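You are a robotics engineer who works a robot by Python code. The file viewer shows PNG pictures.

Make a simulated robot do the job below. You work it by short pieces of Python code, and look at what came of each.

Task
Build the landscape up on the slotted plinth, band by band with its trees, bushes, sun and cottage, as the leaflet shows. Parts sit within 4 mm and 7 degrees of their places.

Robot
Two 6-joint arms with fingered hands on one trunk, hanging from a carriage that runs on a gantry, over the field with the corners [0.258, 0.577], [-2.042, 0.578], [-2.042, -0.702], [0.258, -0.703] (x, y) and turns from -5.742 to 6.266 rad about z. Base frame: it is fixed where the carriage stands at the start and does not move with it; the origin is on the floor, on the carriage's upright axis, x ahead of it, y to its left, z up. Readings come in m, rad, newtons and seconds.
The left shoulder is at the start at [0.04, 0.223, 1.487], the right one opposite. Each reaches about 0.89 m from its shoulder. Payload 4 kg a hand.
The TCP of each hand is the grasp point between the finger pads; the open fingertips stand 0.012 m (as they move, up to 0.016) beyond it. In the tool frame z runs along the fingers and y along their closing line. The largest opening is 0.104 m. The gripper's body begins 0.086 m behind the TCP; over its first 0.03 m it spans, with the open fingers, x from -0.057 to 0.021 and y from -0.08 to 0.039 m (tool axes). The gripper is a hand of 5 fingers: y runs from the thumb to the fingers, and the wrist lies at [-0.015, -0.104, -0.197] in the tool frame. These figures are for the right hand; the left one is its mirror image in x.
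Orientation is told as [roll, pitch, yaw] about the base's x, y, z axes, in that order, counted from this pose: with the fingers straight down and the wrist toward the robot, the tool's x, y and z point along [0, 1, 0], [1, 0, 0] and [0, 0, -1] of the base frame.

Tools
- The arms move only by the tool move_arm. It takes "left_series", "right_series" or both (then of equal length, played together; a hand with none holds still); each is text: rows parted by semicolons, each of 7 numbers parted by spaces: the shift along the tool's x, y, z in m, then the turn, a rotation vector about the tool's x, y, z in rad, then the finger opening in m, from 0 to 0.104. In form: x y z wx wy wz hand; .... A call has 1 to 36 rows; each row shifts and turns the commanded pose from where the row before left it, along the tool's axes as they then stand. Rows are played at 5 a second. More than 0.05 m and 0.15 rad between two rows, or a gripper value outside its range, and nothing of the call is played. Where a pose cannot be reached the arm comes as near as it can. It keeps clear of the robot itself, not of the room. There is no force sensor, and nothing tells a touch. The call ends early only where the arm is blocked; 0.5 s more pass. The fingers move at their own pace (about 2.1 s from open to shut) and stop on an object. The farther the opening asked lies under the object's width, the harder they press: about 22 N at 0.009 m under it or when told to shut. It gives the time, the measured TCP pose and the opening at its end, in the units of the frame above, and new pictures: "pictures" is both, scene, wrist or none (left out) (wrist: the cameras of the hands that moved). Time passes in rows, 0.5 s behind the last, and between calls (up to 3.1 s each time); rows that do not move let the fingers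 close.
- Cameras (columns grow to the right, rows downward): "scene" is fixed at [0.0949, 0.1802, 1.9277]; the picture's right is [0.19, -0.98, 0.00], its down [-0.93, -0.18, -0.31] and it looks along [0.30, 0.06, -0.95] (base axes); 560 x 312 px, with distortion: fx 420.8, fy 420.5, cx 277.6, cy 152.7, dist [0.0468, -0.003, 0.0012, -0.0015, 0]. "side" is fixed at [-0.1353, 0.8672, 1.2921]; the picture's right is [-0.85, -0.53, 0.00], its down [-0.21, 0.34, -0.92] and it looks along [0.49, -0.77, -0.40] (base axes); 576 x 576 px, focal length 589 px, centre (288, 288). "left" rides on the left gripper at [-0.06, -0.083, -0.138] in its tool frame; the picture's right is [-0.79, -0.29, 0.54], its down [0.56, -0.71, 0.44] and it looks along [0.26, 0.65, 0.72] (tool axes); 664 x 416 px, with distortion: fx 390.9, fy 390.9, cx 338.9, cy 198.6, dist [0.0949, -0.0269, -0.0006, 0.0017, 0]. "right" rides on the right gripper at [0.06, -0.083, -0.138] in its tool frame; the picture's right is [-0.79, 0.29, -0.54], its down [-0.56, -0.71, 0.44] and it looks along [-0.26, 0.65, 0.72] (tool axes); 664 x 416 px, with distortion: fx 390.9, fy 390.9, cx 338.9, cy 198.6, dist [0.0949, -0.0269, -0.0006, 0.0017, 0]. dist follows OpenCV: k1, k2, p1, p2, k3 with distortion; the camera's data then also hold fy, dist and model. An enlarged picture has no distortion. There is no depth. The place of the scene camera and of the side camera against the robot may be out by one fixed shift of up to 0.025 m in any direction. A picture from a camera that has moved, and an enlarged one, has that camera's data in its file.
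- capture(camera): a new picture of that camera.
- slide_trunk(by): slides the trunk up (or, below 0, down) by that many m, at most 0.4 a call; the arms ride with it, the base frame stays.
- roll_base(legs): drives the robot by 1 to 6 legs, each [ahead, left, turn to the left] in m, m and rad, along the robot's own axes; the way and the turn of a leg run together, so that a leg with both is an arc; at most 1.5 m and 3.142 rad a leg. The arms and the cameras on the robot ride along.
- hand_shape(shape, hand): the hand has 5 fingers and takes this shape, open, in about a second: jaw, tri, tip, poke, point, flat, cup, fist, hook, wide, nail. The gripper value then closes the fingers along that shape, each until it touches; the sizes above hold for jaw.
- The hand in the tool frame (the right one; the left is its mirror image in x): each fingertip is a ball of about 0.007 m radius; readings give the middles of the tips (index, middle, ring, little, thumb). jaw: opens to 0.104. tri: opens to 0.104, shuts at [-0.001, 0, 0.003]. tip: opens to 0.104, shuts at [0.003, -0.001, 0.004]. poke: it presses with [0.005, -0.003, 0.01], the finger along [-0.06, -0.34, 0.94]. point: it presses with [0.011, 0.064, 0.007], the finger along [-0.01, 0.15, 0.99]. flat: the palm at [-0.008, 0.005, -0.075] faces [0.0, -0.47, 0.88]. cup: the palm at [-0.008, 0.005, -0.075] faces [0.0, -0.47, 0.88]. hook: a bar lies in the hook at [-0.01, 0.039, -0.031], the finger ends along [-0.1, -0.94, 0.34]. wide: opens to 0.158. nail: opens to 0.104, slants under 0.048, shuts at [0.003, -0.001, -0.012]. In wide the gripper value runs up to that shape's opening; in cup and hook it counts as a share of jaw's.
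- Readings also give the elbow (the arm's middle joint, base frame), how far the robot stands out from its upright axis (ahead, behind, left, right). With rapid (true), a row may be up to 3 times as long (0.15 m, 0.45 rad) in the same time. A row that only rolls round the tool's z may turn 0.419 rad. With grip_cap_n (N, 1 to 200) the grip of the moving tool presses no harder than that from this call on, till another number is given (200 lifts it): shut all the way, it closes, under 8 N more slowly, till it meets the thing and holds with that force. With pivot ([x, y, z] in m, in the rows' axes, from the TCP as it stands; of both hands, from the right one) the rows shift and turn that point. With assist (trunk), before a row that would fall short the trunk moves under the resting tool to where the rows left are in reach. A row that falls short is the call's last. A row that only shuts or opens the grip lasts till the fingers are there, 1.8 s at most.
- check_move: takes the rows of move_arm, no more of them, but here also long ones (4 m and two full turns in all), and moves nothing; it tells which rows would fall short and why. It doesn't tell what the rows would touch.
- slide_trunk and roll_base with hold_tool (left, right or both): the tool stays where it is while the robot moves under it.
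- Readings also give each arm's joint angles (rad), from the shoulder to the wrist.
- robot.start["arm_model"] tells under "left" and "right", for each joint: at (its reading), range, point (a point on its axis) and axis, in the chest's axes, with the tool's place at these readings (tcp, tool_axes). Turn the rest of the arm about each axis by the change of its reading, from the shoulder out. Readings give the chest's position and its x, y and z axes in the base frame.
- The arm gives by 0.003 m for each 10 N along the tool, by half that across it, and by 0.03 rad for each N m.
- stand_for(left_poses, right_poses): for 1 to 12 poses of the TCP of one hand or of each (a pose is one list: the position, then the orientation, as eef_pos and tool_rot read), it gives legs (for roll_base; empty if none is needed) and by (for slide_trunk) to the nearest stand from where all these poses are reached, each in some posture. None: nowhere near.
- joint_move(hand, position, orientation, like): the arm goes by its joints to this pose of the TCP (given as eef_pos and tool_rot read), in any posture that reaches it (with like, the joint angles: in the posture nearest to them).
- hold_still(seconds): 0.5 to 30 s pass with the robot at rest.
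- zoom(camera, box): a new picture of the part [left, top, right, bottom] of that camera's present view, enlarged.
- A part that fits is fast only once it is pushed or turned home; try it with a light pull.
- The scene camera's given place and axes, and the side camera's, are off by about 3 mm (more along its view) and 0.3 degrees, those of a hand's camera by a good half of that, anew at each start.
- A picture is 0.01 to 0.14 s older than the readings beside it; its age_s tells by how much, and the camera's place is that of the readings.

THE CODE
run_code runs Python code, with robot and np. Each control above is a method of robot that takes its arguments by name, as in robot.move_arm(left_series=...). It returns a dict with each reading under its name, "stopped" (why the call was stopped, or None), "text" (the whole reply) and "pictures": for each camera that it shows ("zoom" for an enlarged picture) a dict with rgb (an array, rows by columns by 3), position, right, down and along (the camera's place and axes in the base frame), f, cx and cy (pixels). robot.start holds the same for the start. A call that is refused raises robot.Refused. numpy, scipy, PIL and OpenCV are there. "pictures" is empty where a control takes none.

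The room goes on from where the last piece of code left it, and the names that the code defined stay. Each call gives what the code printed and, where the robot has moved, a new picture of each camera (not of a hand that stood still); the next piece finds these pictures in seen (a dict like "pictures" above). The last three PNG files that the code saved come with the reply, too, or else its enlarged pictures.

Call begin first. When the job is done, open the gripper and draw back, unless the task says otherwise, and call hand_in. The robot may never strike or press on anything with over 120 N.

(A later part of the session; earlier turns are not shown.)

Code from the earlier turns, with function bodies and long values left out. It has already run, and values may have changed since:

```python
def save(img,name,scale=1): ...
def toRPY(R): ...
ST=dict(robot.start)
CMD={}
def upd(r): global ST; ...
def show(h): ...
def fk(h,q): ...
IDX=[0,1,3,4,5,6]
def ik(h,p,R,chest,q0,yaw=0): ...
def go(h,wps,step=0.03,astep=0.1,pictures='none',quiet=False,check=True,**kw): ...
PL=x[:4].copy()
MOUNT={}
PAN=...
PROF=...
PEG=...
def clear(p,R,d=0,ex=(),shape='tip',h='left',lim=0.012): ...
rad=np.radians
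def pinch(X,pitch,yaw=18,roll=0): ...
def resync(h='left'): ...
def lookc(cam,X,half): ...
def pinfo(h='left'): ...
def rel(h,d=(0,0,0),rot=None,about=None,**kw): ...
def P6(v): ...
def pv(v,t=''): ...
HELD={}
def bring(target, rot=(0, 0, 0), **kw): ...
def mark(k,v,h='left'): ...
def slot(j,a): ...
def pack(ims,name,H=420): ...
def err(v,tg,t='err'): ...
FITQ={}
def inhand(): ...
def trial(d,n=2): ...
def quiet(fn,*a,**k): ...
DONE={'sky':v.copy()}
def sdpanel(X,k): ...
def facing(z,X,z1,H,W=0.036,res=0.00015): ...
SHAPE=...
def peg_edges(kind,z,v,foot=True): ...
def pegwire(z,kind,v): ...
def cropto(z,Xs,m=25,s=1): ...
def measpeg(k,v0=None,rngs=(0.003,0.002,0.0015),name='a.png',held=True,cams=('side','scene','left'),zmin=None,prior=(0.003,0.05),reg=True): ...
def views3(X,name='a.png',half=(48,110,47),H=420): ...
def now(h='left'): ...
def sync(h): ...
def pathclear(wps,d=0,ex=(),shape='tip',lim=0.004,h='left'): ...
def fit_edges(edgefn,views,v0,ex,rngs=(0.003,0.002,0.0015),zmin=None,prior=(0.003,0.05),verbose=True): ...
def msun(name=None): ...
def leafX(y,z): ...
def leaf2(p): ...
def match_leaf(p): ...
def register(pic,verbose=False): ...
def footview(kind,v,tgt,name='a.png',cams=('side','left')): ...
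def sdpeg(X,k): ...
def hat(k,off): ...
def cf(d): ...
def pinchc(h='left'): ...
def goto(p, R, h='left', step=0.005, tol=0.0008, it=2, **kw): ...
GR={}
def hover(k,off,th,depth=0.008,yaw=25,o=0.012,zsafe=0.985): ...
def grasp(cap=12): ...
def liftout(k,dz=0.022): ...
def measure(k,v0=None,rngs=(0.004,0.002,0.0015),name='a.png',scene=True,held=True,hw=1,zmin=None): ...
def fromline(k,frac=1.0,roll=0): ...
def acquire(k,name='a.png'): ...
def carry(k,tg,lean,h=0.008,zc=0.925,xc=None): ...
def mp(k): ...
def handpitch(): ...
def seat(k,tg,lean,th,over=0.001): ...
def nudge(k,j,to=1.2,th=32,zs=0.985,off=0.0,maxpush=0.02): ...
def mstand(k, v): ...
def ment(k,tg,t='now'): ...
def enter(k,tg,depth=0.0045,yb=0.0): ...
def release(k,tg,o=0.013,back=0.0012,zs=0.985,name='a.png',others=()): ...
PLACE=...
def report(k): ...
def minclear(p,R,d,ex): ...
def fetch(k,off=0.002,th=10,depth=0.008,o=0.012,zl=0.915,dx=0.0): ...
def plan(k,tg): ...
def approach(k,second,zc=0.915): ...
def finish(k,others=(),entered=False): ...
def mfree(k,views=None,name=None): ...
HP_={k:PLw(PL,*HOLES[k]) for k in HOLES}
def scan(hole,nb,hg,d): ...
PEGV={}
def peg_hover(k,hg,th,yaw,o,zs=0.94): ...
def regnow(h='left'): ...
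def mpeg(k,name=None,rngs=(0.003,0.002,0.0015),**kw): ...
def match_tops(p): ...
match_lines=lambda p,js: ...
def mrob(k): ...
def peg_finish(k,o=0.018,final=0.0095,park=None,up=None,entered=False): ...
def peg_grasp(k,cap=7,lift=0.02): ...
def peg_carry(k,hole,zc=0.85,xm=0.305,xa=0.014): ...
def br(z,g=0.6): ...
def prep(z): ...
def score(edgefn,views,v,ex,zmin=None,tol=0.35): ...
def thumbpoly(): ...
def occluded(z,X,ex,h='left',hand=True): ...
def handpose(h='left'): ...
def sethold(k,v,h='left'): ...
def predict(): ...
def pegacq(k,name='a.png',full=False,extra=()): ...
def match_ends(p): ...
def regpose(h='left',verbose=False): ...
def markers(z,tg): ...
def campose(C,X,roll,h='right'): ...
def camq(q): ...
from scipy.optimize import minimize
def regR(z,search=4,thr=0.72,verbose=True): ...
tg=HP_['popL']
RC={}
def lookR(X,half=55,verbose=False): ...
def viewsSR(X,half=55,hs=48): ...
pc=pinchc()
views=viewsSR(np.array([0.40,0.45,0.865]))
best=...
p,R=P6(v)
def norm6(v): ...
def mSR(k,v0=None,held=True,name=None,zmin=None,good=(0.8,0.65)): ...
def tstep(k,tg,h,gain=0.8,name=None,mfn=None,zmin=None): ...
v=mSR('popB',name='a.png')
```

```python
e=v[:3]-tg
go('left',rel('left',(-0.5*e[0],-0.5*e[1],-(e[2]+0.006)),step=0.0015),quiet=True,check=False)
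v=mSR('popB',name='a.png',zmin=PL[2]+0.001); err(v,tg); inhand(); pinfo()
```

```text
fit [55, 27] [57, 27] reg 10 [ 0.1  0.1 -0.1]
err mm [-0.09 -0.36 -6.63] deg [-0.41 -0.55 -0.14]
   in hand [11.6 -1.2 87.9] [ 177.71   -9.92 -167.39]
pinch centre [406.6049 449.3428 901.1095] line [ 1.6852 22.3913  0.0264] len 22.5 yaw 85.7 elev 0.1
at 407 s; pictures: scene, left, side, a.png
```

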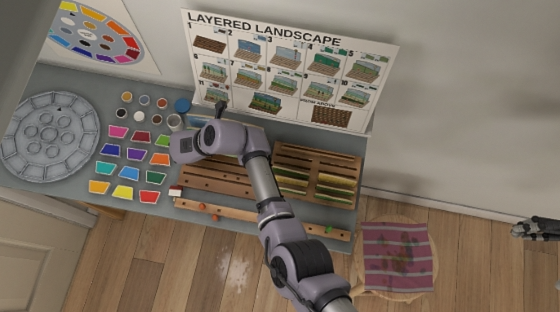

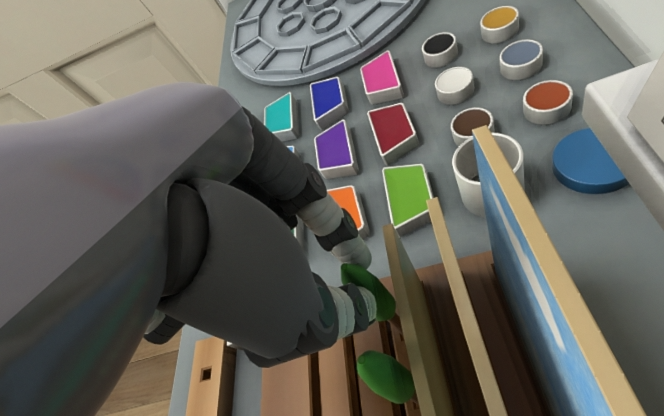

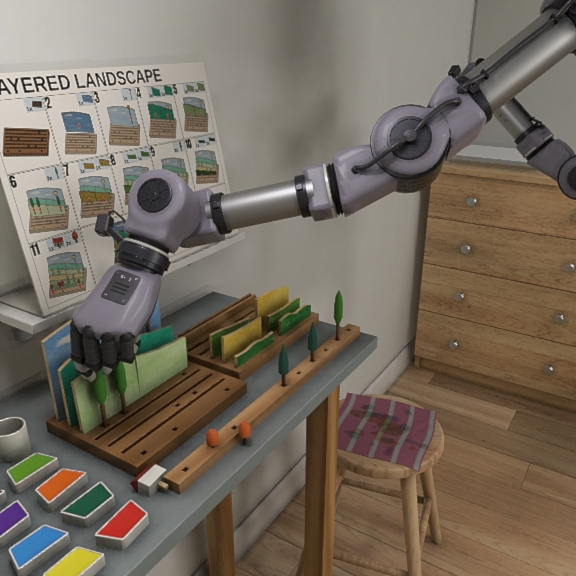

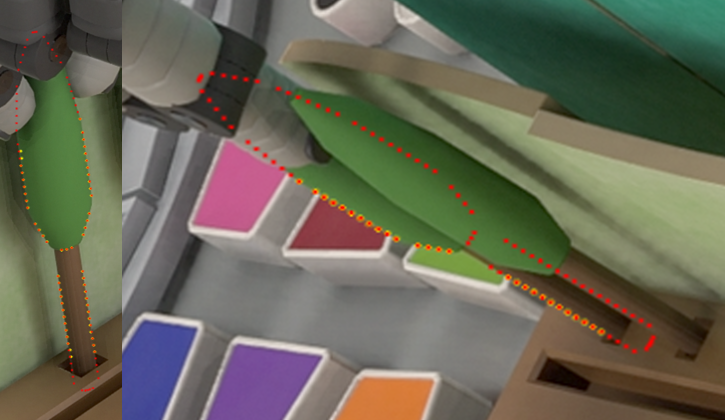

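```python
def peg_done(k,o=0.018,final=0.0095,park=None,name='a.png'):
    tg=HP_[GR['hole']]; v=HELD['v']; kind=PEG[k][3]
    assert v[2]-tg[2]<-0.003 and max(abs(v[:2]-tg[:2]))<0.0015
    go('left',rel('left',(0,0,-(final+v[2]-tg[2])),step=0.0015),quiet=True,check=False)
    go('left',[dict(o=o,n=3)],quiet=True,check=False); pinfo()
    PEG[k]=(tg[0],tg[1],0.8122,kind); top_=SHAPE[kind][-1][0]/1000-GR['hg']; p=CMD['left']['p'].copy()
    wps=[dict(p=p+[0,0,top_+0.010],step=0.004),dict(p=[p[0]-0.015,p[1],max(p[2]+top_+0.02,0.935)],step=0.01),dict(p=[0.34,p[1]-0.03,0.95],step=0.02),dict(p=park or [0.33,0.17,0.96],step=0.035)]
    pathclear(wps,(o*1000-4.4)/2); go('left',wps,quiet=True); HELD['k']=None
    w=mSR(k,[tg[0],tg[1],0.8122,0,0,0],held=False,zmin=PL[2]+0.002,name=name); err(w,tg,k+' free'); DONE[k]=w
    return w
peg_done('popB')
print(PEGV)
```

```text
pinch centre [407.0338 449.9475 898.1725] line [-0.0018 31.9334 -1.6453] len 32.0 yaw 90.0 elev -2.9
path clearance {'popA': (2.8, 'thumb'), 'popB': (2.7, 'thumb')}
   fit [78, 40] [80, 44] reg 8 [-0.8  0.4 -0.3]
popB free mm [  0.07  -0.26 -10.98] deg [ 0.03  0.02 -0.14]
{'popA': array([ 0.2649,  0.1958,  0.8078, -0.0039, -0.0027, -0.    ]), 'popB': array([ 0.2653,  0.1117,  0.8077, -0.0079, -0.005 , -0.    ]), 'popC': array([ 0.2654,  0.0699,  0.8078, -0.0108, -0.006 , -0.    ]), 'firA': array([ 0.2648,  0.2378,  0.8081, -0.0026, -0.0016,  0.    ]), 'firB': array([ 0.2653,  0.1536,  0.8082, -0.0144, -0.0094,  0.0001])}
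at 415 s; pictures: scene, left, side, a.png
```

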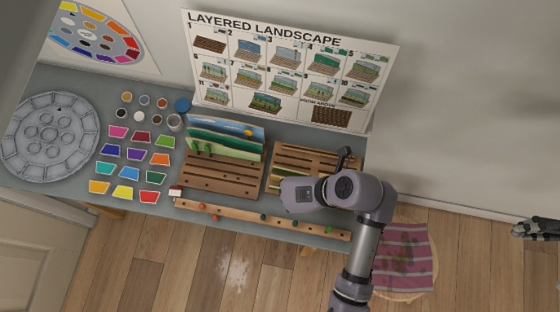

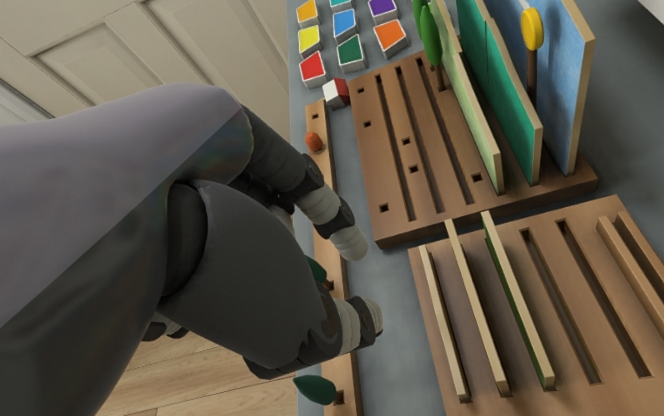

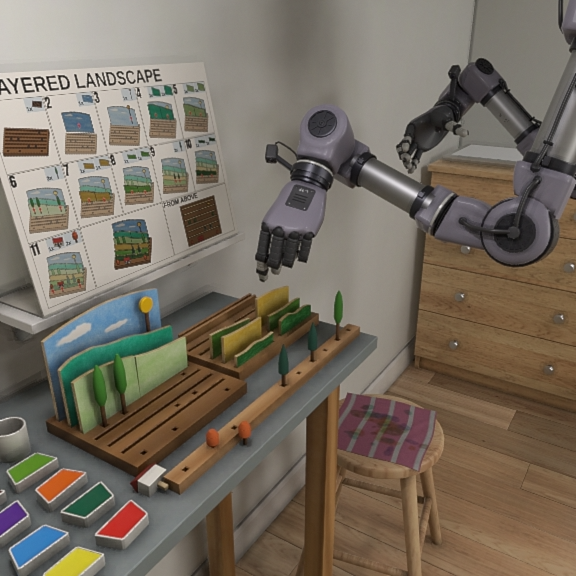

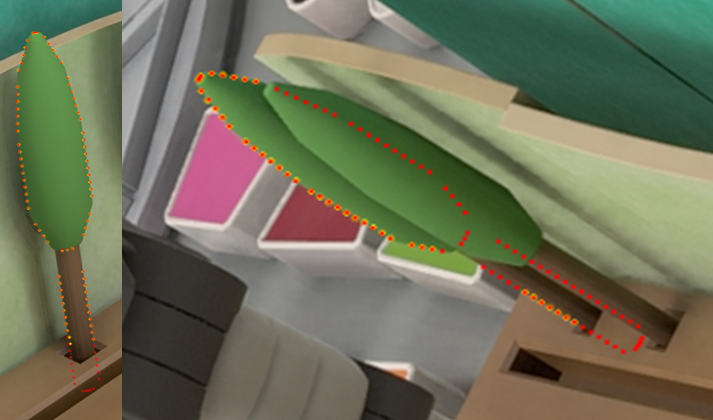

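```python
ch=np.array(ST['chest position']); q0=np.array(ST['left_joint angles']); print(ch,q0)
for yaw in (90,96,103):
  for X in ([0.265,0.07,0.94],[0.265,0.07,0.893],[0.265,0.07,0.935],[0.406,0.298,0.915],[0.406,0.298,0.897]):
    p,R=pinch(X,10,yaw); q,e,m,sv=ik('left',p,R,ch,q0); print(yaw,X,np.round(q,2),'%.4f %.2f'%(e,m),clear(p,R,6,['popC']))
save(np.zeros((8,8,3)),'c.png')
```

```text
[-0.0852 -0.2894  1.368 ] [ 0.072  0.262  0.     1.847 -0.421 -1.864  1.705]
90 [0.265, 0.07, 0.94] [-0.17 -0.08  0.    2.08 -0.73 -1.68  1.44] 0.0000 0.32 {}
90 [0.265, 0.07, 0.893] [-0.21 -0.07  0.    1.96 -0.71 -1.56  1.55] 0.0000 0.33 {}
90 [0.265, 0.07, 0.935] [-0.18 -0.08  0.    2.07 -0.72 -1.67  1.45] 0.0000 0.32 {}
90 [0.406, 0.298, 0.915] [ 0.23  0.5   0.    1.37 -0.14 -1.42  1.56] 0.0000 0.59 {}
90 [0.406, 0.298, 0.897] [ 0.23  0.49  0.    1.32 -0.16 -1.37  1.58] 0.0000 0.64 {}
96 [0.265, 0.07, 0.94] [-0.14 -0.08  0.    2.06 -0.74 -1.75  1.52] 0.0000 0.26 {}
96 [0.265, 0.07, 0.893] [-0.18 -0.07  0.    1.94 -0.71 -1.63  1.63] 0.0000 0.33 {}
96 [0.265, 0.07, 0.935] [-0.14 -0.08  0.    2.05 -0.73 -1.73  1.53] 0.0000 0.27 {}
96 [0.406, 0.298, 0.915] [ 0.27  0.49  0.    1.33 -0.16 -1.48  1.63] 0.0000 0.53 {}
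96 [0.406, 0.298, 0.897] [ 0.27  0.47  0.    1.28 -0.18 -1.42  1.65] 0.0000 0.58 {}
103 [0.265, 0.07, 0.94] [-0.1  -0.08  0.    2.03 -0.73 -1.83  1.61] 0.0000 0.18 {}
103 [0.265, 0.07, 0.893] [-0.14 -0.07  0.    1.91 -0.71 -1.71  1.72] 0.0000 0.30 {}
103 [0.265, 0.07, 0.935] [-0.1  -0.08  0.    2.02 -0.73 -1.82  1.62] 0.0000 0.19 {}
103 [0.406, 0.298, 0.915] [ 0.32  0.47  0.    1.28 -0.18 -1.54  1.72] 0.0000 0.47 {}
103 [0.406, 0.298, 0.897] [ 0.32  0.45  0.    1.23 -0.19 -1.49  1.73] 0.0000 0.52 {}
at 415 s; pictures: c.png
```

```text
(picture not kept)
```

```python
w=mSR('popC',PEGV['popC'],held=False,zmin=0.821,name='b.png'); pv(w,'popC')
peg_hover('popC',0.085,10,100,0.022); print(ST['left_joint angles'],ST['chest position'])
views3(GR['X'],'a.png')
```

```text
fit [80, 75] [80, 78] reg 8 [-0.8  0.4 -0.3]
popC foot mm [264.99  70.57 807.59] rot deg (x,y,z) [ 0.05 -0.02  0.  ]
path clearance {}
at err mm [ 0.   0.7 -0.4]
at err mm [ 0.3 -0.1  0.4]
pinch centre [266.4164  69.6668 892.8143] line [ 0.6352 37.3461 -1.8342] len 37.4 yaw 89.0 elev -2.8
want [264.8464  70.8281 892.8395]
[-0.159, -0.079, 0.0, 1.927, -0.719, -1.681, 1.679] [-0.0852, -0.2895, 1.368]
at 419 s; pictures: scene, left, side, b.png, a.png
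```

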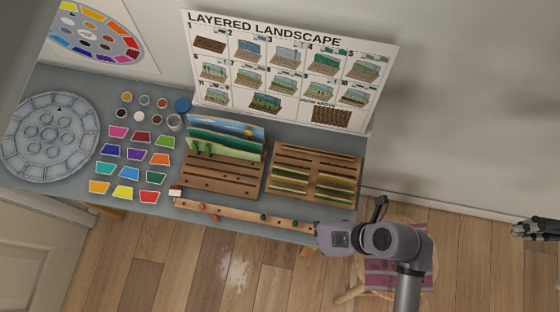

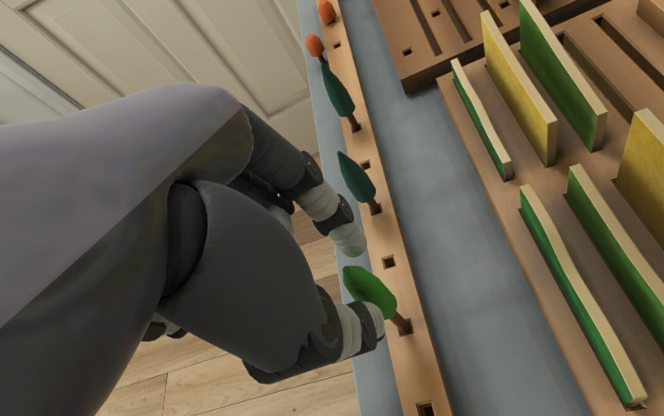

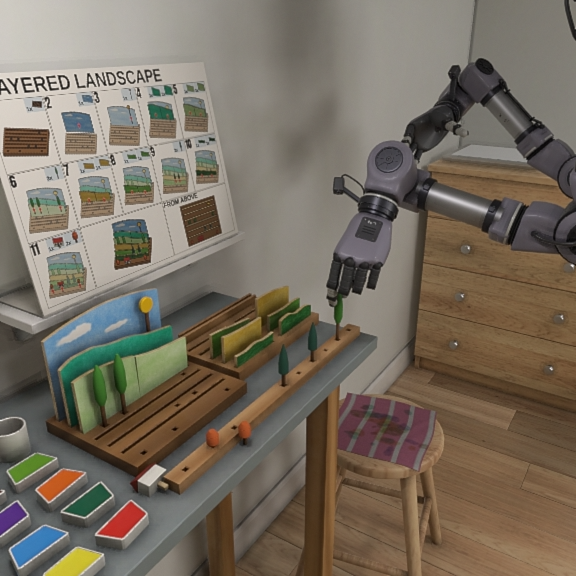

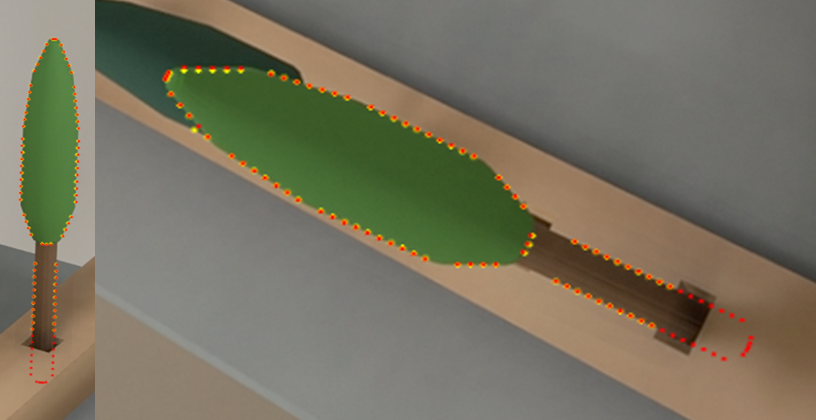

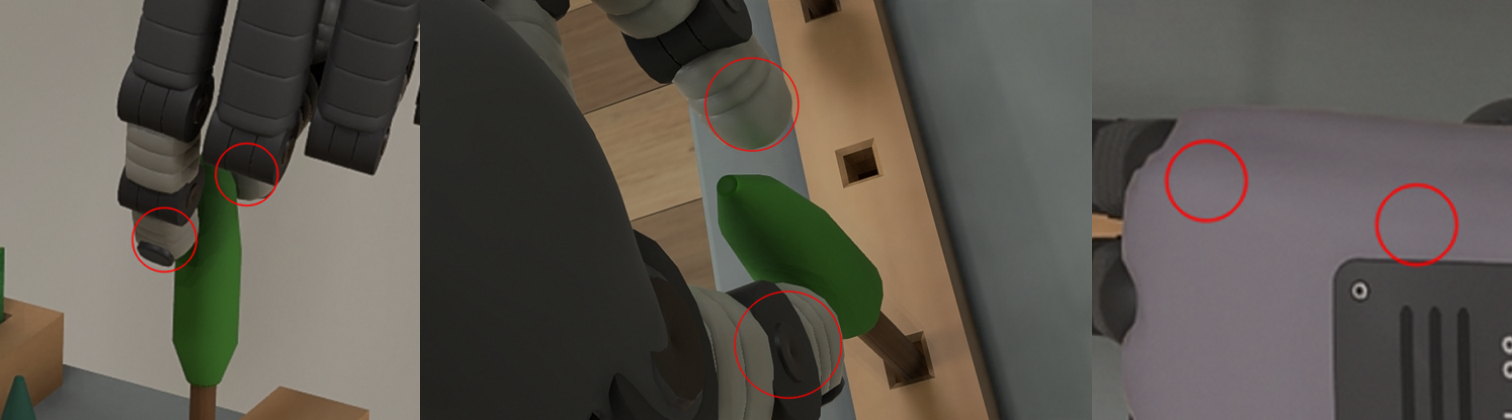

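```python
def peg_grasp2(k,v0,cap=7,lift=0.02):
    mark(k,v0); go('left',[dict(o=0.0,n=3)],grip_cap_n=cap,quiet=True); pinfo()
    go('left',rel('left',(0,0,lift),step=0.003),quiet=True)
    v=mSR(k,name='b.png'); pv(v,k); inhand(); return v
v=peg_grasp2('popC',w)
```

```text
pinch centre [264.2615  69.1926 891.9801] line [ 4.3596 21.4779 -0.7163] len 21.9 yaw 78.5 elev -1.9
   fit [70, 59] [73, 68] reg 10 [ 0.7  0.5 -0.9]
popC foot mm [265.08  69.28 827.45] rot deg (x,y,z) [ 0.23 -0.4   0.  ]
   in hand [11.7  1.6 88.5] [-179.88   -9.55 -169.72]
at 423 s; pictures: scene, left, side, b.png
```

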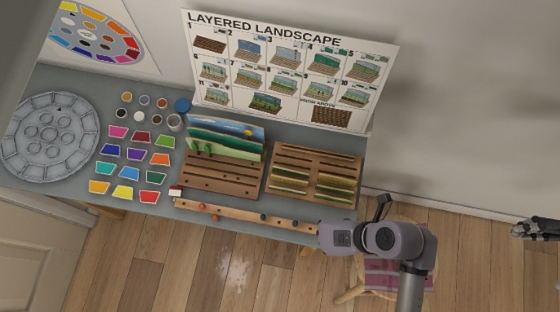

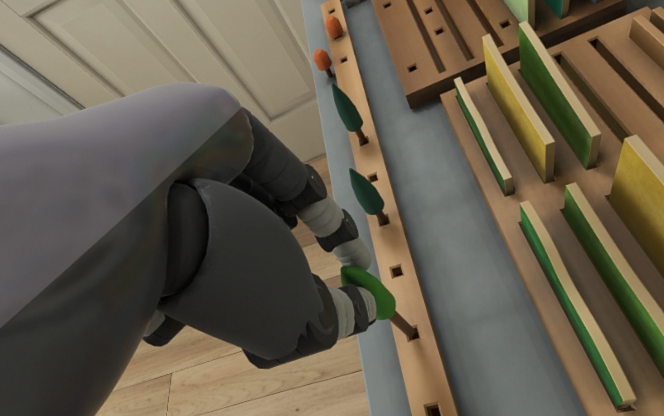

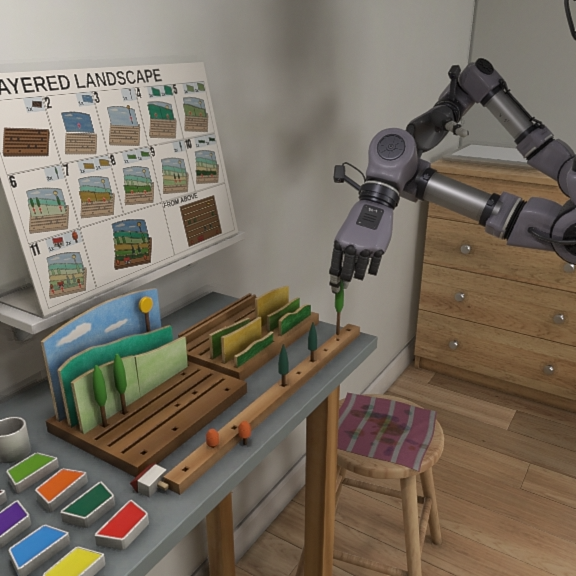

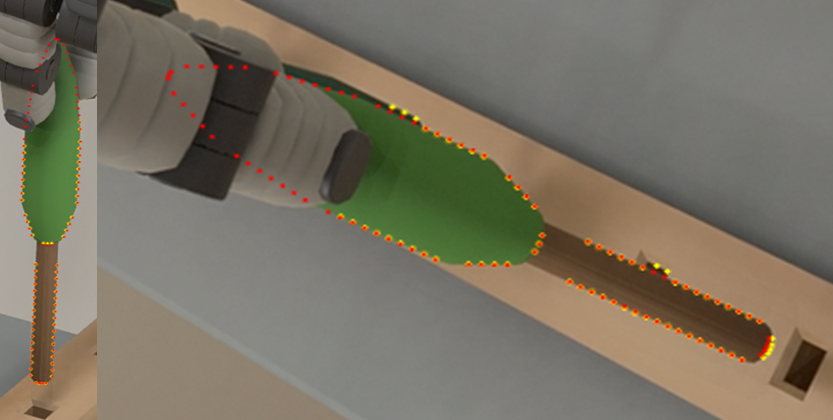

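```python
def peg_carry2(k,hole,zc=0.85,xm=0.305,xa=0.014):
    tg=HP_[hole]; v=HELD['v']; U=(0,0,0); GR['hole']=hole
    wps=[bring([v[0],v[1],zc],v[3:],step=0.01),bring([xm,v[1],zc],U,step=0.02),bring([xm+0.01,tg[1],zc],U,step=0.025),bring([tg[0]-xa,tg[1],zc],U,step=0.02),bring(tg+[-0.002,0,0.008],U,step=0.005),dict(n=3)]
    w=pathclear(wps+[bring(tg+[0,0,-0.007],U)],3,ex=[k])
    if w and min(a for a,_ in w.values())<0: raise RuntimeError('path')
    go('left',wps,quiet=True); v=mSR(k,name='a.png'); err(v,tg); inhand(); return v
v=peg_carry2('popC','popR'); tg=HP_['popR']
```

```text
path clearance {}
   fit [69, 63] [73, 73] reg 10 [ 0.1 -0.3  0.5]
err mm [-1.59 -0.76  8.55] deg [-0.7  -0.37 -0.14]
   in hand [11.3 -1.  87.5] [ 179.41   -9.53 -169.97]
at 429 s; pictures: scene, left, side, a.png
```

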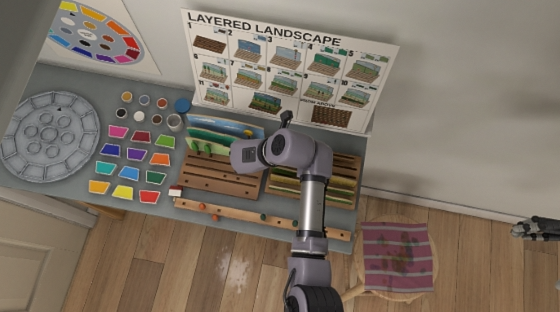

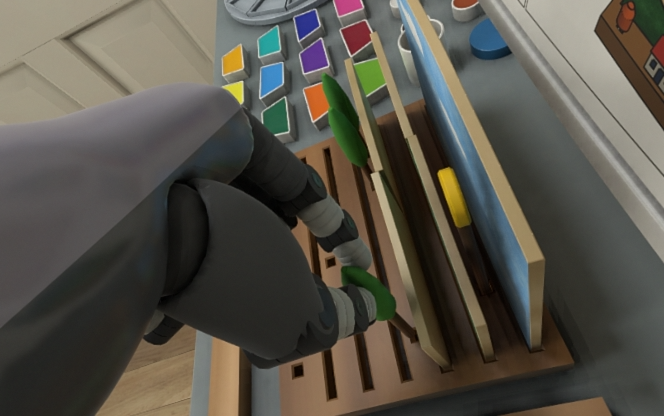

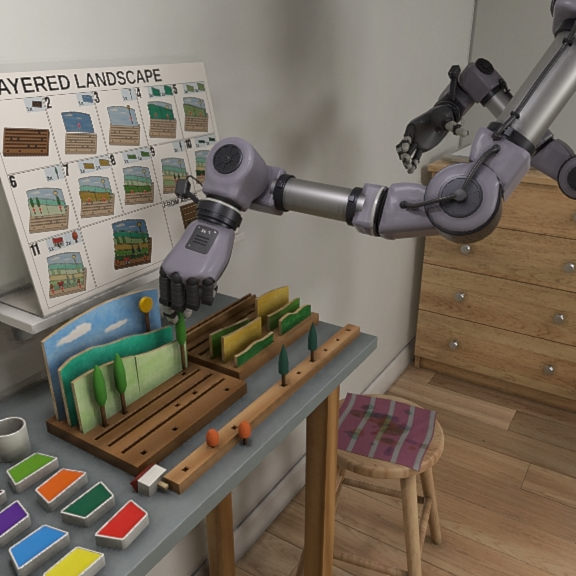

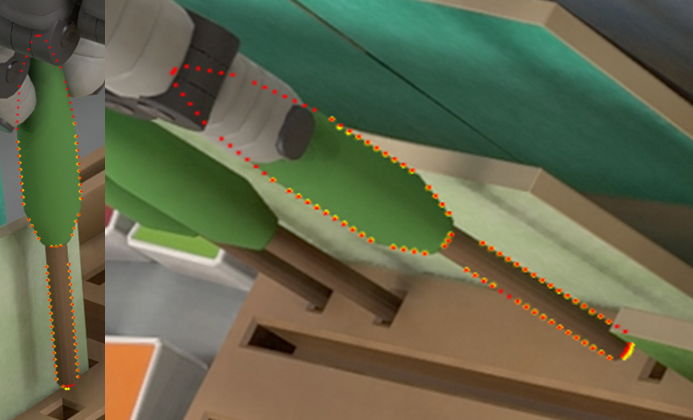

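```python
def peg_in(k):
    tg=HP_[GR['hole']]; v=tstep(k,tg,0.002)
    for i in range(5):
        if FITQ['inl']<0.6: raise RuntimeError('fit')
        if max(abs(v[:2]-tg[:2]))<0.0004 and v[2]-tg[2]<0.003: break
        v=tstep(k,tg,0.0015)
    e=v[:3]-tg
    if max(abs(e[:2]))>0.0006: raise RuntimeError('not centred')
    go('left',rel('left',(-0.5*e[0],-0.5*e[1],-(e[2]+0.0055)),step=0.0015),quiet=True,check=False)
    v=mSR(k,name='a.png',zmin=PL[2]+0.001); err(v,tg); inhand(); return v
v=peg_in('popC')
```

```text
fit [66, 62] [72, 68] reg 9 [-0.1  0.2  0.3]
err mm [-0.16 -0.63  0.89] deg [-0.8  -0.33 -0.14]
   in hand [11.1 -1.1 87.9] [ 179.32   -9.6  -169.99]
   fit [68, 58] [72, 68] reg 9 [-0.   0.3 -0.1]
err mm [0.34 0.04 1.32] deg [-0.84 -0.37 -0.14]
   in hand [10.9 -1.4 88. ] [ 179.29   -9.51 -169.99]
   fit [62, 57] [63, 62] reg 9 [ 0.1  0.2 -0. ]
err mm [ 0.32  0.06 -3.29] deg [-0.87 -0.34 -0.14]
   in hand [10.9 -1.2 87.6] [ 179.23   -9.51 -169.99]
at 432 s; pictures: scene, left, side, a.png
```

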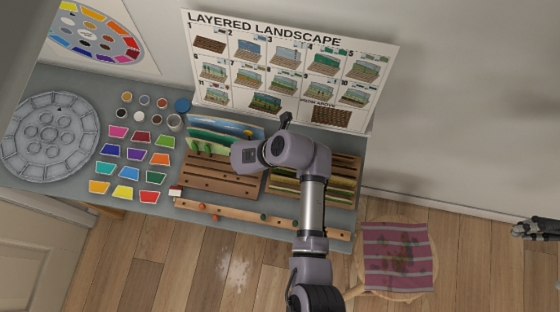

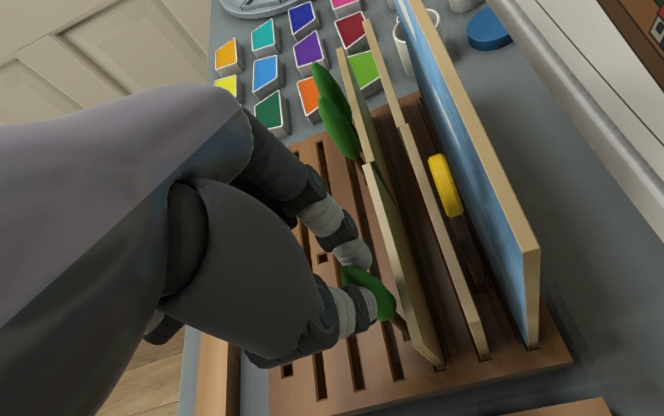

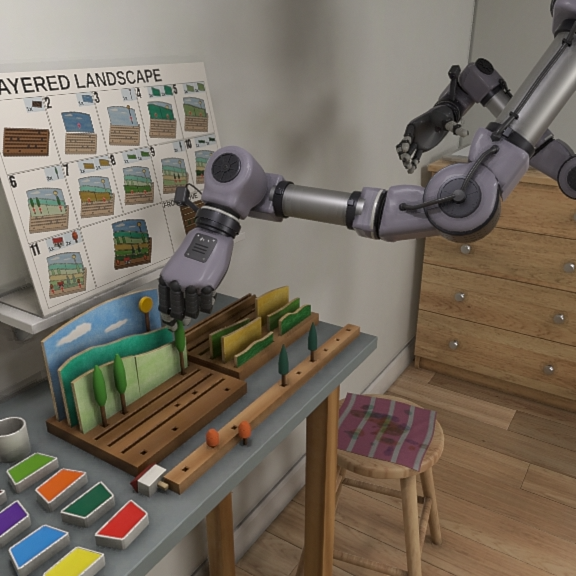

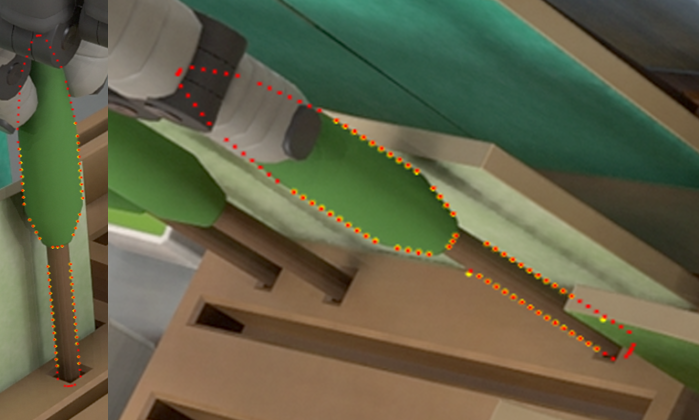

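```python
go('left',rel('left',(-0.0002,0,-0.0035),step=0.0015),quiet=True,check=False)
v=mSR('popC',zmin=PL[2]+0.001); err(v,tg); inhand()
if v[2]-tg[2]<-0.0055: peg_done('popC',park=[0.33,0.2,0.97])
```

```text
fit [58, 54] [59, 58] reg 9 [-0.  -0.  -0.1]
err mm [ 0.19  0.11 -6.64] deg [-1.08 -0.37 -0.14]
   in hand [10.7 -1.8 87.1] [ 179.02   -9.39 -169.97]
pinch centre [407.4025 299.2318 898.0996] line [ 0.9377 34.3477 -0.7608] len 34.4 yaw 88.4 elev -1.3
path clearance {'popC': (0.5, 'thumb')}
   fit [81, 77] [82, 82] reg 9 [-0.5  0.9 -0.2]
popC free mm [  0.55  -0.13 -11.  ] deg [ 0.01 -0.01 -0.14]
at 438 s; pictures: scene, left, side, a.png
```

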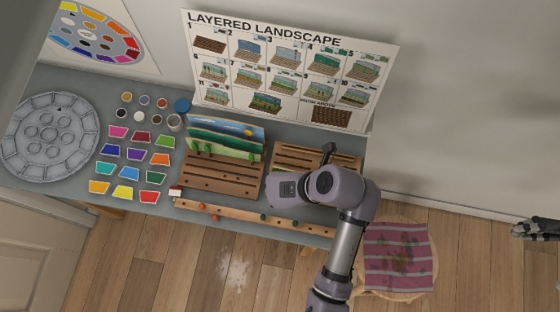

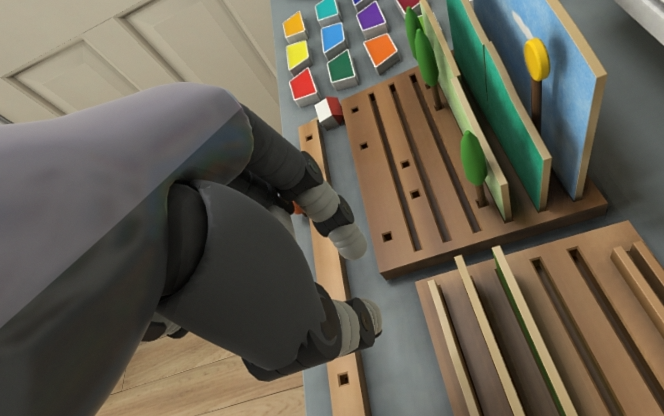

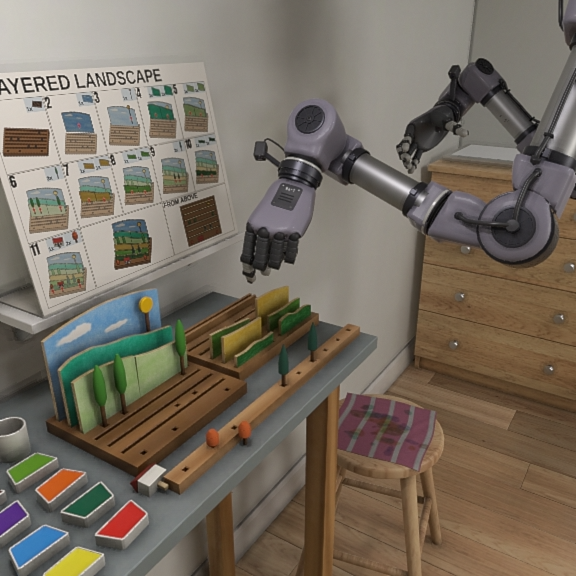

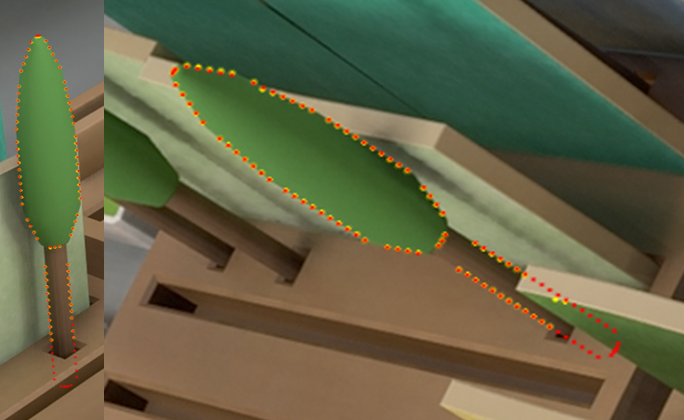

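```python
print(PLACE)
for k in ('R3','L4','L3','R4','R5','L5','L2','R2'): print(k,PAN[k],np.round(np.array(PROF[k]).T*1,4) if np.ndim(PROF[k])==2 else PROF[k])
save(np.zeros((8,8,3)),'c.png')
```

```text
{'sky': (0, 110), 'R1': (1, 60), 'L1': (1, 160), 'L2': (2, 60), 'R2': (2, 160), 'R3': (3, 60), 'L4': (3, 160), 'L3': (4, 60), 'R4': (4, 160), 'R5': (5, 60), 'L5': (5, 160)}
R3 (0.3987, 0.0664, 0.0995) [55.3, 56, 54, 49.5, 44.4]
L4 (0.3744, 0.1901, 0.0995) [44.4, 40.5, 38.5, 38, 37.6]
L3 (0.3985, 0.1901, 0.0995) [41.5, 39.5, 35.5, 32.5, 29.7]
R4 (0.3748, 0.0666, 0.0995) [29.9, 28, 27, 28.5, 26.5]
R5 (0.3507, 0.0666, 0.0995) [26.6, 29.3, 23, 24, 18.7]
L5 (0.3505, 0.1901, 0.0995) [18.7, 17, 19.3, 16, 16.7]
L2 (np.float64(0.4200386714628256), np.float64(0.4267375484208197), 0.0995) [71.1, 73.3, 72.5, 68, 61.8]
R2 (np.float64(0.4183248207403557), np.float64(0.32659951740758175), 0.0995) [61.7, 55, 51.5, 49.5, 48]
at 438 s; pictures: c.png
```

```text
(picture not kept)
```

```python
def gtest(k,offs,ths=(-6,0,10,18),depth=0.008,yaw=28):
    j,a=PLACE[k]; tg=slot(j,a)
    for off in offs:
        s='%s off %+.3f '%(k,off)
        for th in ths:
            X=np.array([PAN[k][0],PAN[k][1]+off,PL[2]+hat(k,off)-depth]); p,R=pinch(X,th,yaw); c1=clear(p,R,3,ex=[k],lim=0.03)
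            X2=np.array([tg[0],tg[1]+off,PL[2]+hat(k,off)-depth-0.002]); p,R=pinch(X2,th,yaw); c2=clear(p,R,3,ex=[k],lim=0.03)
            m1=min(c1.items(),key=lambda t:t[1][0]); m2=min(c2.items(),key=lambda t:t[1][0])
            s+='| th %d: %s %.1f / %s %.1f '%(th,m1[0],m1[1][0],m2[0],m2[1][0])
        print(s)
gtest('R3',(0.012,0.008,0.004,0,-0.004,-0.008,-0.012,-0.025)); gtest('L4',(0.012,0.008,0.004,0,-0.004))
save(np.zeros((8,8,3)),'c.png')
```

```text
R3 off +0.012 | th -6: R4 15.7 / L2 -9.5 | th 0: R4 14.5 / L2 -8.0 | th 10: R4 12.7 / popB -6.2 | th 18: R4 11.4 / popB -7.1 
R3 off +0.008 | th -6: R4 15.6 / L2 -9.5 | th 0: R4 14.4 / L2 -8.2 | th 10: R4 12.5 / popB -5.4 | th 18: R4 11.3 / popB -4.0 
R3 off +0.004 | th -6: R4 15.4 / L2 -9.5 | th 0: R4 14.2 / L2 -8.4 | th 10: R4 12.4 / popB -7.2 | th 18: R4 11.2 / popB -5.3 
R3 off +0.000 | th -6: R4 15.0 / L2 -9.5 | th 0: R4 13.8 / L2 -8.6 | th 10: R4 12.0 / popB -7.5 | th 18: R4 10.7 / popB -7.7 
R3 off -0.004 | th -6: R4 14.1 / L2 -9.5 | th 0: R4 12.9 / L2 -9.2 | th 10: R4 11.1 / popB -7.8 | th 18: R4 9.9 / popB -8.0 
R3 off -0.008 | th -6: R4 13.3 / L2 -9.5 | th 0: R4 12.1 / L2 -9.6 | th 10: R4 10.3 / popA -6.8 | th 18: R4 9.2 / popB -7.4 
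R3 off -0.012 | th -6: R4 12.4 / L2 -9.5 | th 0: R4 11.2 / L2 -9.6 | th 10: R4 9.5 / popA -7.1 | th 18: R4 8.4 / popA -7.5 
R3 off -0.025 | th -6: R4 10.1 / L2 -9.5 | th 0: R4 9.0 / L2 -9.6 | th 10: R4 7.4 / popA -5.1 | th 18: R4 6.4 / popA -5.6 
L4 off +0.012 | th -6: L3 -4.2 / R2 -9.4 | th 0: L3 -2.1 / R2 -9.5 | th 10: L3 0.5 / R2 -4.5 | th 18: L3 2.3 / R2 -0.8 
L4 off +0.008 | th -6: L3 -4.0 / R2 -9.4 | th 0: L3 -1.8 / R2 -9.3 | th 10: L3 0.6 / R2 -4.3 | th 18: L3 2.4 / R2 -0.8 
L4 off +0.004 | th -6: L3 -3.8 / R2 -9.4 | th 0: L3 -1.6 / R2 -9.0 | th 10: L3 0.7 / R2 -4.2 | th 18: L3 2.4 / R2 -0.8 
L4 off +0.000 | th -6: L3 -3.5 / R2 -9.4 | th 0: L3 -1.5 / R2 -8.8 | th 10: L3 0.9 / R2 -4.2 | th 18: L3 2.5 / R2 -0.8 
L4 off -0.004 | th -6: L3 -3.1 / R2 -9.4 | th 0: L3 -1.3 / R2 -8.3 | th 10: L3 1.2 / R2 -4.2 | th 18: L3 2.6 / R2 -0.8
at 438 s; pictures: c.png
```

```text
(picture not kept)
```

```python
print(SHAPE)
k='R3'; q0=np.array(ST['left_joint angles']); ch=np.array(ST['chest position'])
for a in (120,128,135,142):
    tg=slot(3,a); s=''
    for th in (10,15,20,25):
        p,R=pinch([tg[0],tg[1]+0.002,PL[2]+hat(k,0.002)-0.010],th,28); s+=' | %d %s'%(th,cf(clear(p,R,3,ex=[k],lim=0.006)))
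    print(a,s)
for X,th in (([0.3987,0.068,0.868],10),([0.3987,0.068,0.985],10),([0.394,0.36,0.868],20),([0.394,0.36,0.96],10),([0.374,0.19,0.853],15),([0.375,0.067,0.842],0),([0.351,0.067,0.838],0),([0.37,0.43,0.85],28),([0.346,0.43,0.835],28)):
    p,R=pinch(X,th,28)
    for c_ in (ch,[-0.13,-0.236,1.374]):
        q,e,m,sv=ik('left',p,R,c_,[0,0.3,0,1.6,0,-1,0.5]); print(X,th,np.round(q,2),'%.4f'%e,end='   ')
    print()
save(np.zeros((8,8,3)),'c.png')
```

```text
{'pop': [(0, 2.95), (42.9, 2.95), (43, 4), (53, 7.5), (74.5, 7.5), (90.5, 5.4), (100.8, 1.5)], 'fir': [(0, 2.95), (32, 2.95), (32.5, 7.5), (48.5, 7.5), (62.5, 5.3), (79, 0.9)], 'sun': [(0, 2.95), (107.5, 2.95), (110.5, 8), (119, 12), (127.5, 8), (131, 2)], 'bush': [(0, 2.95), (15.5, 2.95), (16, 7.8), (27.5, 7.8), (34, 3.8)]}
120  | 10 {'L2': (-0.7, 'index'), 'R2': (-3.2, 'index'), 'popA': (0.2, 'ring')} | 15 {'L2': (0.8, 'index'), 'R2': (-1.5, 'index'), 'popA': (2.9, 'ring')} | 20 {'L2': (2.5, 'index'), 'R2': (0.4, 'index'), 'popA': (5.7, 'ring')} | 25 {'L2': (4.4, 'index'), 'R2': (2.5, 'index')}
128  | 10 {'L2': (4.8, 'index'), 'R2': (-3.1, 'index'), 'popA': (6.0, 'ring')} | 15 {'R2': (-1.0, 'index')} | 20 {'R2': (1.0, 'index')} | 25 {'R2': (2.5, 'index')}
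135  | 10 {'R2': (-2.3, 'index')} | 15 {'R2': (-0.4, 'index')} | 20 {'R2': (1.1, 'index')} | 25 {'R2': (2.9, 'index')}
142  | 10 {'R2': (-1.6, 'index')} | 15 {'R2': (-0.0, 'index')} | 20 {'R2': (1.7, 'index')} | 25 {'R2': (2.9, 'index')}
[0.3987, 0.068, 0.868] 10 [-0.09  0.14  0.    1.75 -0.24 -0.94  0.65] 0.0000   [0.3987, 0.068, 0.868] 10 [ 0.05 -0.03  0.    1.6  -0.39 -0.92  0.63] 0.0000   
[0.3987, 0.068, 0.985] 10 [-0.01  0.19  0.    2.07 -0.15 -1.33  0.57] 0.0000   [0.3987, 0.068, 0.985] 10 [ 0.13 -0.04  0.    1.91 -0.34 -1.28  0.47] 0.0000   
[0.394, 0.36, 0.868] 20 [-0.07  0.77  0.    1.23  0.55 -0.31  0.51] 0.0000   [0.394, 0.36, 0.868] 20 [ 0.05  0.63  0.    1.23  0.34 -0.4   0.57] 0.0000   
[0.394, 0.36, 0.96] 10 [-0.14  1.02  0.    1.5   0.62 -0.67  0.69] 0.0000   [0.394, 0.36, 0.96] 10 [ 0.06  0.79  0.    1.51  0.45 -0.85  0.6 ] 0.0000   
[0.374, 0.19, 0.853] 15 [-0.22  0.5   0.    1.63 -0.05 -0.63  0.87] 0.0000   [0.374, 0.19, 0.853] 15 [-0.07  0.31  0.    1.57 -0.15 -0.7   0.76] 0.0000   
[0.375, 0.067, 0.842] 0 [-0.06  0.13  0.    1.72 -0.21 -1.1   0.57] 0.0000   [0.375, 0.067, 0.842] 0 [ 0.07 -0.03  0.    1.56 -0.36 -1.07  0.56] 0.0000   
[0.351, 0.067, 0.838] 0 [-0.13  0.13  0.    1.77 -0.21 -1.09  0.59] 0.0000   [0.351, 0.067, 0.838] 0 [ 0.   -0.03  0.    1.63 -0.36 -1.07  0.56] 0.0000   
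[0.37, 0.43, 0.85] 28 [ 0.08  0.91  0.    0.83  2.12 -0.28 -0.99] 0.0000   [0.37, 0.43, 0.85] 28 [ 0.08  0.74  0.    1.01  1.17 -0.15 -0.16] 0.0000   
[0.346, 0.43, 0.835] 28 [ 0.13  0.73  0.    0.44 -0.36  0.5   1.3 ] 0.0000   [0.346, 0.43, 0.835] 28 [ 0.01  0.76  0.    1.03  1.35 -0.12 -0.29] 0.0000
at 438 s; pictures: c.png
```

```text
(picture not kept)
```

```python
POS=(([0.3987,0.068,0.868],10),([0.3987,0.068,0.975],10),([0.394,0.35,0.868],22),([0.374,0.19,0.853],15),([0.375,0.067,0.842],0),([0.351,0.067,0.838],0),([0.351,0.067,0.975],0),([0.37,0.43,0.85],30),([0.346,0.43,0.835],25),([0.37,0.33,0.84],25),([0.35,0.43,0.94],15))
for cx in (-0.13,-0.17,-0.21):
  for cy in (-0.236,-0.215):
    for cz in (1.374,1.33,1.29,1.25):
        Q=[];E=[];EL=[]
        for X,th in POS:
            p,R=pinch(X,th,28); q,e,m,sv=ik('left',p,R,[cx,cy,cz],[0,0.3,0,1.6,0,-1,0.5]); Q.append(q); E.append(e); EL.append(fk('left',q)[2][3]+[cx,cy,cz])
        Q=np.array(Q); print(cx,cy,cz,'err %.4f q2min %.2f q4 %.2f..%.2f q6 %.2f..%.2f |q5| %.2f'%(max(E),Q[:,1].min(),Q[:,3].min(),Q[:,3].max(),Q[:,5].min(),Q[:,5].max(),abs(Q[:,4]).max()),'elbow zmin %.2f xmax %.2f'%(np.array(EL)[:,2].min(),np.array(EL)[:,0].max()))
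save(np.zeros((8,8,3)),'c.png')
```

```text
-0.13 -0.236 1.374 err 0.0000 q2min -0.05 q4 1.01..1.98 q6 -1.49..-0.13 |q5| 1.38 elbow zmin 1.03 xmax -0.02
-0.13 -0.236 1.33 err 0.0000 q2min -0.06 q4 1.15..2.05 q6 -1.63..-0.12 |q5| 0.75 elbow zmin 0.99 xmax 0.00
-0.13 -0.236 1.29 err 0.0000 q2min -0.06 q4 1.25..2.11 q6 -1.76..-0.14 |q5| 0.57 elbow zmin 0.95 xmax 0.03
-0.13 -0.236 1.25 err 0.0147 q2min -0.06 q4 1.34..2.14 q6 -1.88..-0.16 |q5| 0.62 elbow zmin 0.91 xmax 0.06
-0.13 -0.215 1.374 err 0.0000 q2min -0.14 q4 1.07..1.97 q6 -1.48..-0.09 |q5| 0.90 elbow zmin 1.03 xmax -0.02
-0.13 -0.215 1.33 err 0.0000 q2min -0.15 q4 1.18..2.05 q6 -1.61..-0.10 |q5| 0.52 elbow zmin 0.99 xmax 0.00
-0.13 -0.215 1.29 err 0.0000 q2min -0.16 q4 1.29..2.10 q6 -1.74..-0.14 |q5| 0.44 elbow zmin 0.95 xmax 0.03
-0.13 -0.215 1.25 err 0.0173 q2min -0.16 q4 1.38..2.13 q6 -1.85..-0.18 |q5| 0.54 elbow zmin 0.91 xmax 0.06
-0.17 -0.236 1.374 err 0.0000 q2min -0.05 q4 0.81..1.84 q6 -1.47..-0.21 |q5| 1.59 elbow zmin 1.04 xmax -0.02
-0.17 -0.236 1.33 err 0.0000 q2min -0.05 q4 1.03..1.91 q6 -1.60..-0.20 |q5| 0.95 elbow zmin 0.99 xmax -0.01
-0.17 -0.236 1.29 err 0.0000 q2min -0.05 q4 1.16..1.97 q6 -1.71..-0.24 |q5| 0.70 elbow zmin 0.96 xmax 0.02
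-0.17 -0.236 1.25 err 0.0000 q2min -0.05 q4 1.28..2.00 q6 -1.83..-0.28 |q5| 0.75 elbow zmin 0.92 xmax 0.04
-0.17 -0.215 1.374 err 0.0000 q2min -0.12 q4 0.94..1.83 q6 -1.45..-0.15 |q5| 1.15 elbow zmin 1.04 xmax -0.02
-0.17 -0.215 1.33 err 0.0000 q2min -0.13 q4 1.10..1.91 q6 -1.58..-0.18 |q5| 0.68 elbow zmin 0.99 xmax -0.01
-0.17 -0.215 1.29 err 0.0000 q2min -0.13 q4 1.22..1.96 q6 -1.70..-0.24 |q5| 0.63 elbow zmin 0.96 xmax 0.02
-0.17 -0.215 1.25 err 0.0000 q2min -0.14 q4 1.33..1.99 q6 -1.81..-0.30 |q5| 0.68 elbow zmin 0.92 xmax 0.04
-0.21 -0.236 1.374 err 0.0050 q2min -0.04 q4 0.40..1.69 q6 -1.42..-0.23 |q5| 1.91 elbow zmin 1.05 xmax 0.00
-0.21 -0.236 1.33 err 0.0000 q2min -0.04 q4 0.84..1.76 q6 -1.55..-0.25 |q5| 1.13 elbow zmin 1.00 xmax -0.01
-0.21 -0.236 1.29 err 0.0000 q2min -0.04 q4 1.02..1.81 q6 -1.66..-0.29 |q5| 0.83 elbow zmin 0.97 xmax 0.00
-0.21 -0.236 1.25 err 0.0000 q2min -0.04 q4 1.15..1.85 q6 -1.76..-0.36 |q5| 0.70 elbow zmin 0.93 xmax 0.02
-0.21 -0.215 1.374 err 0.0000 q2min -0.10 q4 0.68..1.69 q6 -1.42..-0.22 |q5| 1.51 elbow zmin 1.05 xmax -0.03
-0.21 -0.215 1.33 err 0.0000 q2min -0.11 q4 0.94..1.76 q6 -1.54..-0.23 |q5| 0.85 elbow zmin 1.00 xmax -0.01
-0.21 -0.215 1.29 err 0.0000 q2min -0.11 q4 1.09..1.81 q6 -1.65..-0.29 |q5| 0.64 elbow zmin 0.97 xmax 0.00
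-0.21 -0.215 1.25 err 0.0000 q2min -0.12 q4 1.22..1.84 q6 -1.75..-0.37 |q5| 0.64 elbow zmin 0.93 xmax 0.02
at 438 s; pictures: c.png
```

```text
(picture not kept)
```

```python
p,R=pinch([0.37,0.20,1.0],15,28); go('left',[dict(p=p,R=R,o=0.012)],quiet=True)
go('left',rel('left',(0.03,-0.03,0.06)),quiet=True); show('left')
ch=np.array(ST['chest position']); want=np.array([-0.22,-0.228,1.262])
r=upd(robot.roll_base(legs=[[float(want[0]-ch[0]),float(want[1]-ch[1]),0]])); print(r['stopped'],ST['chest position'])
r=upd(robot.slide_trunk(by=float(want[2]-ST['chest position'][2]))); print(r['stopped'],ST['chest position'],ST['robot x, y, heading']); resync('left'); resync('right'); show('left')
def aimR(Xt_,xw=0.26,elw=27,move=True):
    ch=np.array(ST['chest position']); Xt_=np.array(Xt_); t_,Rm_=MOUNT['right']; Rc=np.array(ST['chest axes']).T
    def cq(q):
        p,R,P=fk('right',q); p=Rc@p+ch; R=Rc@R; C=p+R@t_; return p,R,C,(Xt_-C)@(R@Rm_)
    def cost(x):
        q=np.zeros(7); q[IDX]=x; p,R,C,c=cq(q); u=c[:2]/max(c[2],0.05); d=Xt_-C; el=np.degrees(np.arcsin(-d[2]/np.linalg.norm(d)))
        return np.linalg.norm(d)+30*max(0,abs(u[0]+0.33)-0.1)**2+30*max(0,abs(u[1]+0.12)-0.12)**2+(C[0]-xw)**2*20+0.004*max(0,elw-el)**2+(0 if c[2]>0 else 5)
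    lo=np.array([-0.5,-0.085,0.3,-2.6,-1.88,-2.8]); hi=np.array([1.8,1.0,2.3,2.6,-0.4,2.8])
    s_=minimize(cost,np.clip(np.array(ST['right_joint angles'])[IDX],lo,hi),bounds=list(zip(lo,hi)),method='L-BFGS-B'); q=np.zeros(7); q[IDX]=s_.x; p,R,C,c=cq(q)
    print('right q',np.round(q,2),'tcp',np.round(p,3),'cam',np.round(C,3),np.round(c[:2]/c[2],2))
    if move:
        r=upd(robot.joint_move(hand='right',position=list(map(float,p)),orientation=list(map(float,toRPY(R))),like=list(map(float,q)))); print(r['stopped'],ST['right_joint angles'],ST['chest position']); resync('right'); RC.clear()
aimR([0.39,0.38,0.83],xw=0.24)
z=lookR([0.39,0.38,0.85],verbose=True); save(z,'a.png')
```

```text
left t=442.7 pos [0.3992 0.1683 1.0626] rpy [-0.126 -0.23   0.5  ] open 0.0114 | meas-cmd mm [ 1.4 -4.3 -0.2] mrad [-1.   0.1 -3.4]
None [-0.2205, -0.2253, 1.3669]
None [-0.222, -0.2253, 1.2634] [-0.2218, -0.2279, 0.002]
left t=446.2 pos [0.2614 0.2336 0.9581] rpy [-0.127 -0.229  0.505] open 0.0114 | meas-cmd mm [-0.1 -1.7  0.3] mrad [-0.5  0.9  0.6]
right q [ 0.5  -0.08  0.    1.96  1.09 -1.88  0.67] tcp [ 0.26  -0.246  1.07 ] cam [ 0.248 -0.361  1.199] [-0.23 -0.13]
None [0.499, -0.089, 0.0, 1.967, 1.089, -1.885, 0.675] [-0.222, -0.2252, 1.2634]
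regR 6 [ 1.8 -0.1  0.1 -5.1 -6.5 -2.3] res 0.06 0.11
regR 9 [ 0.3  1.  -0.3 -0.   1.3 -0.4] res 0.07 0.4
at 448 s; pictures: scene, right, left, side, a.png
```

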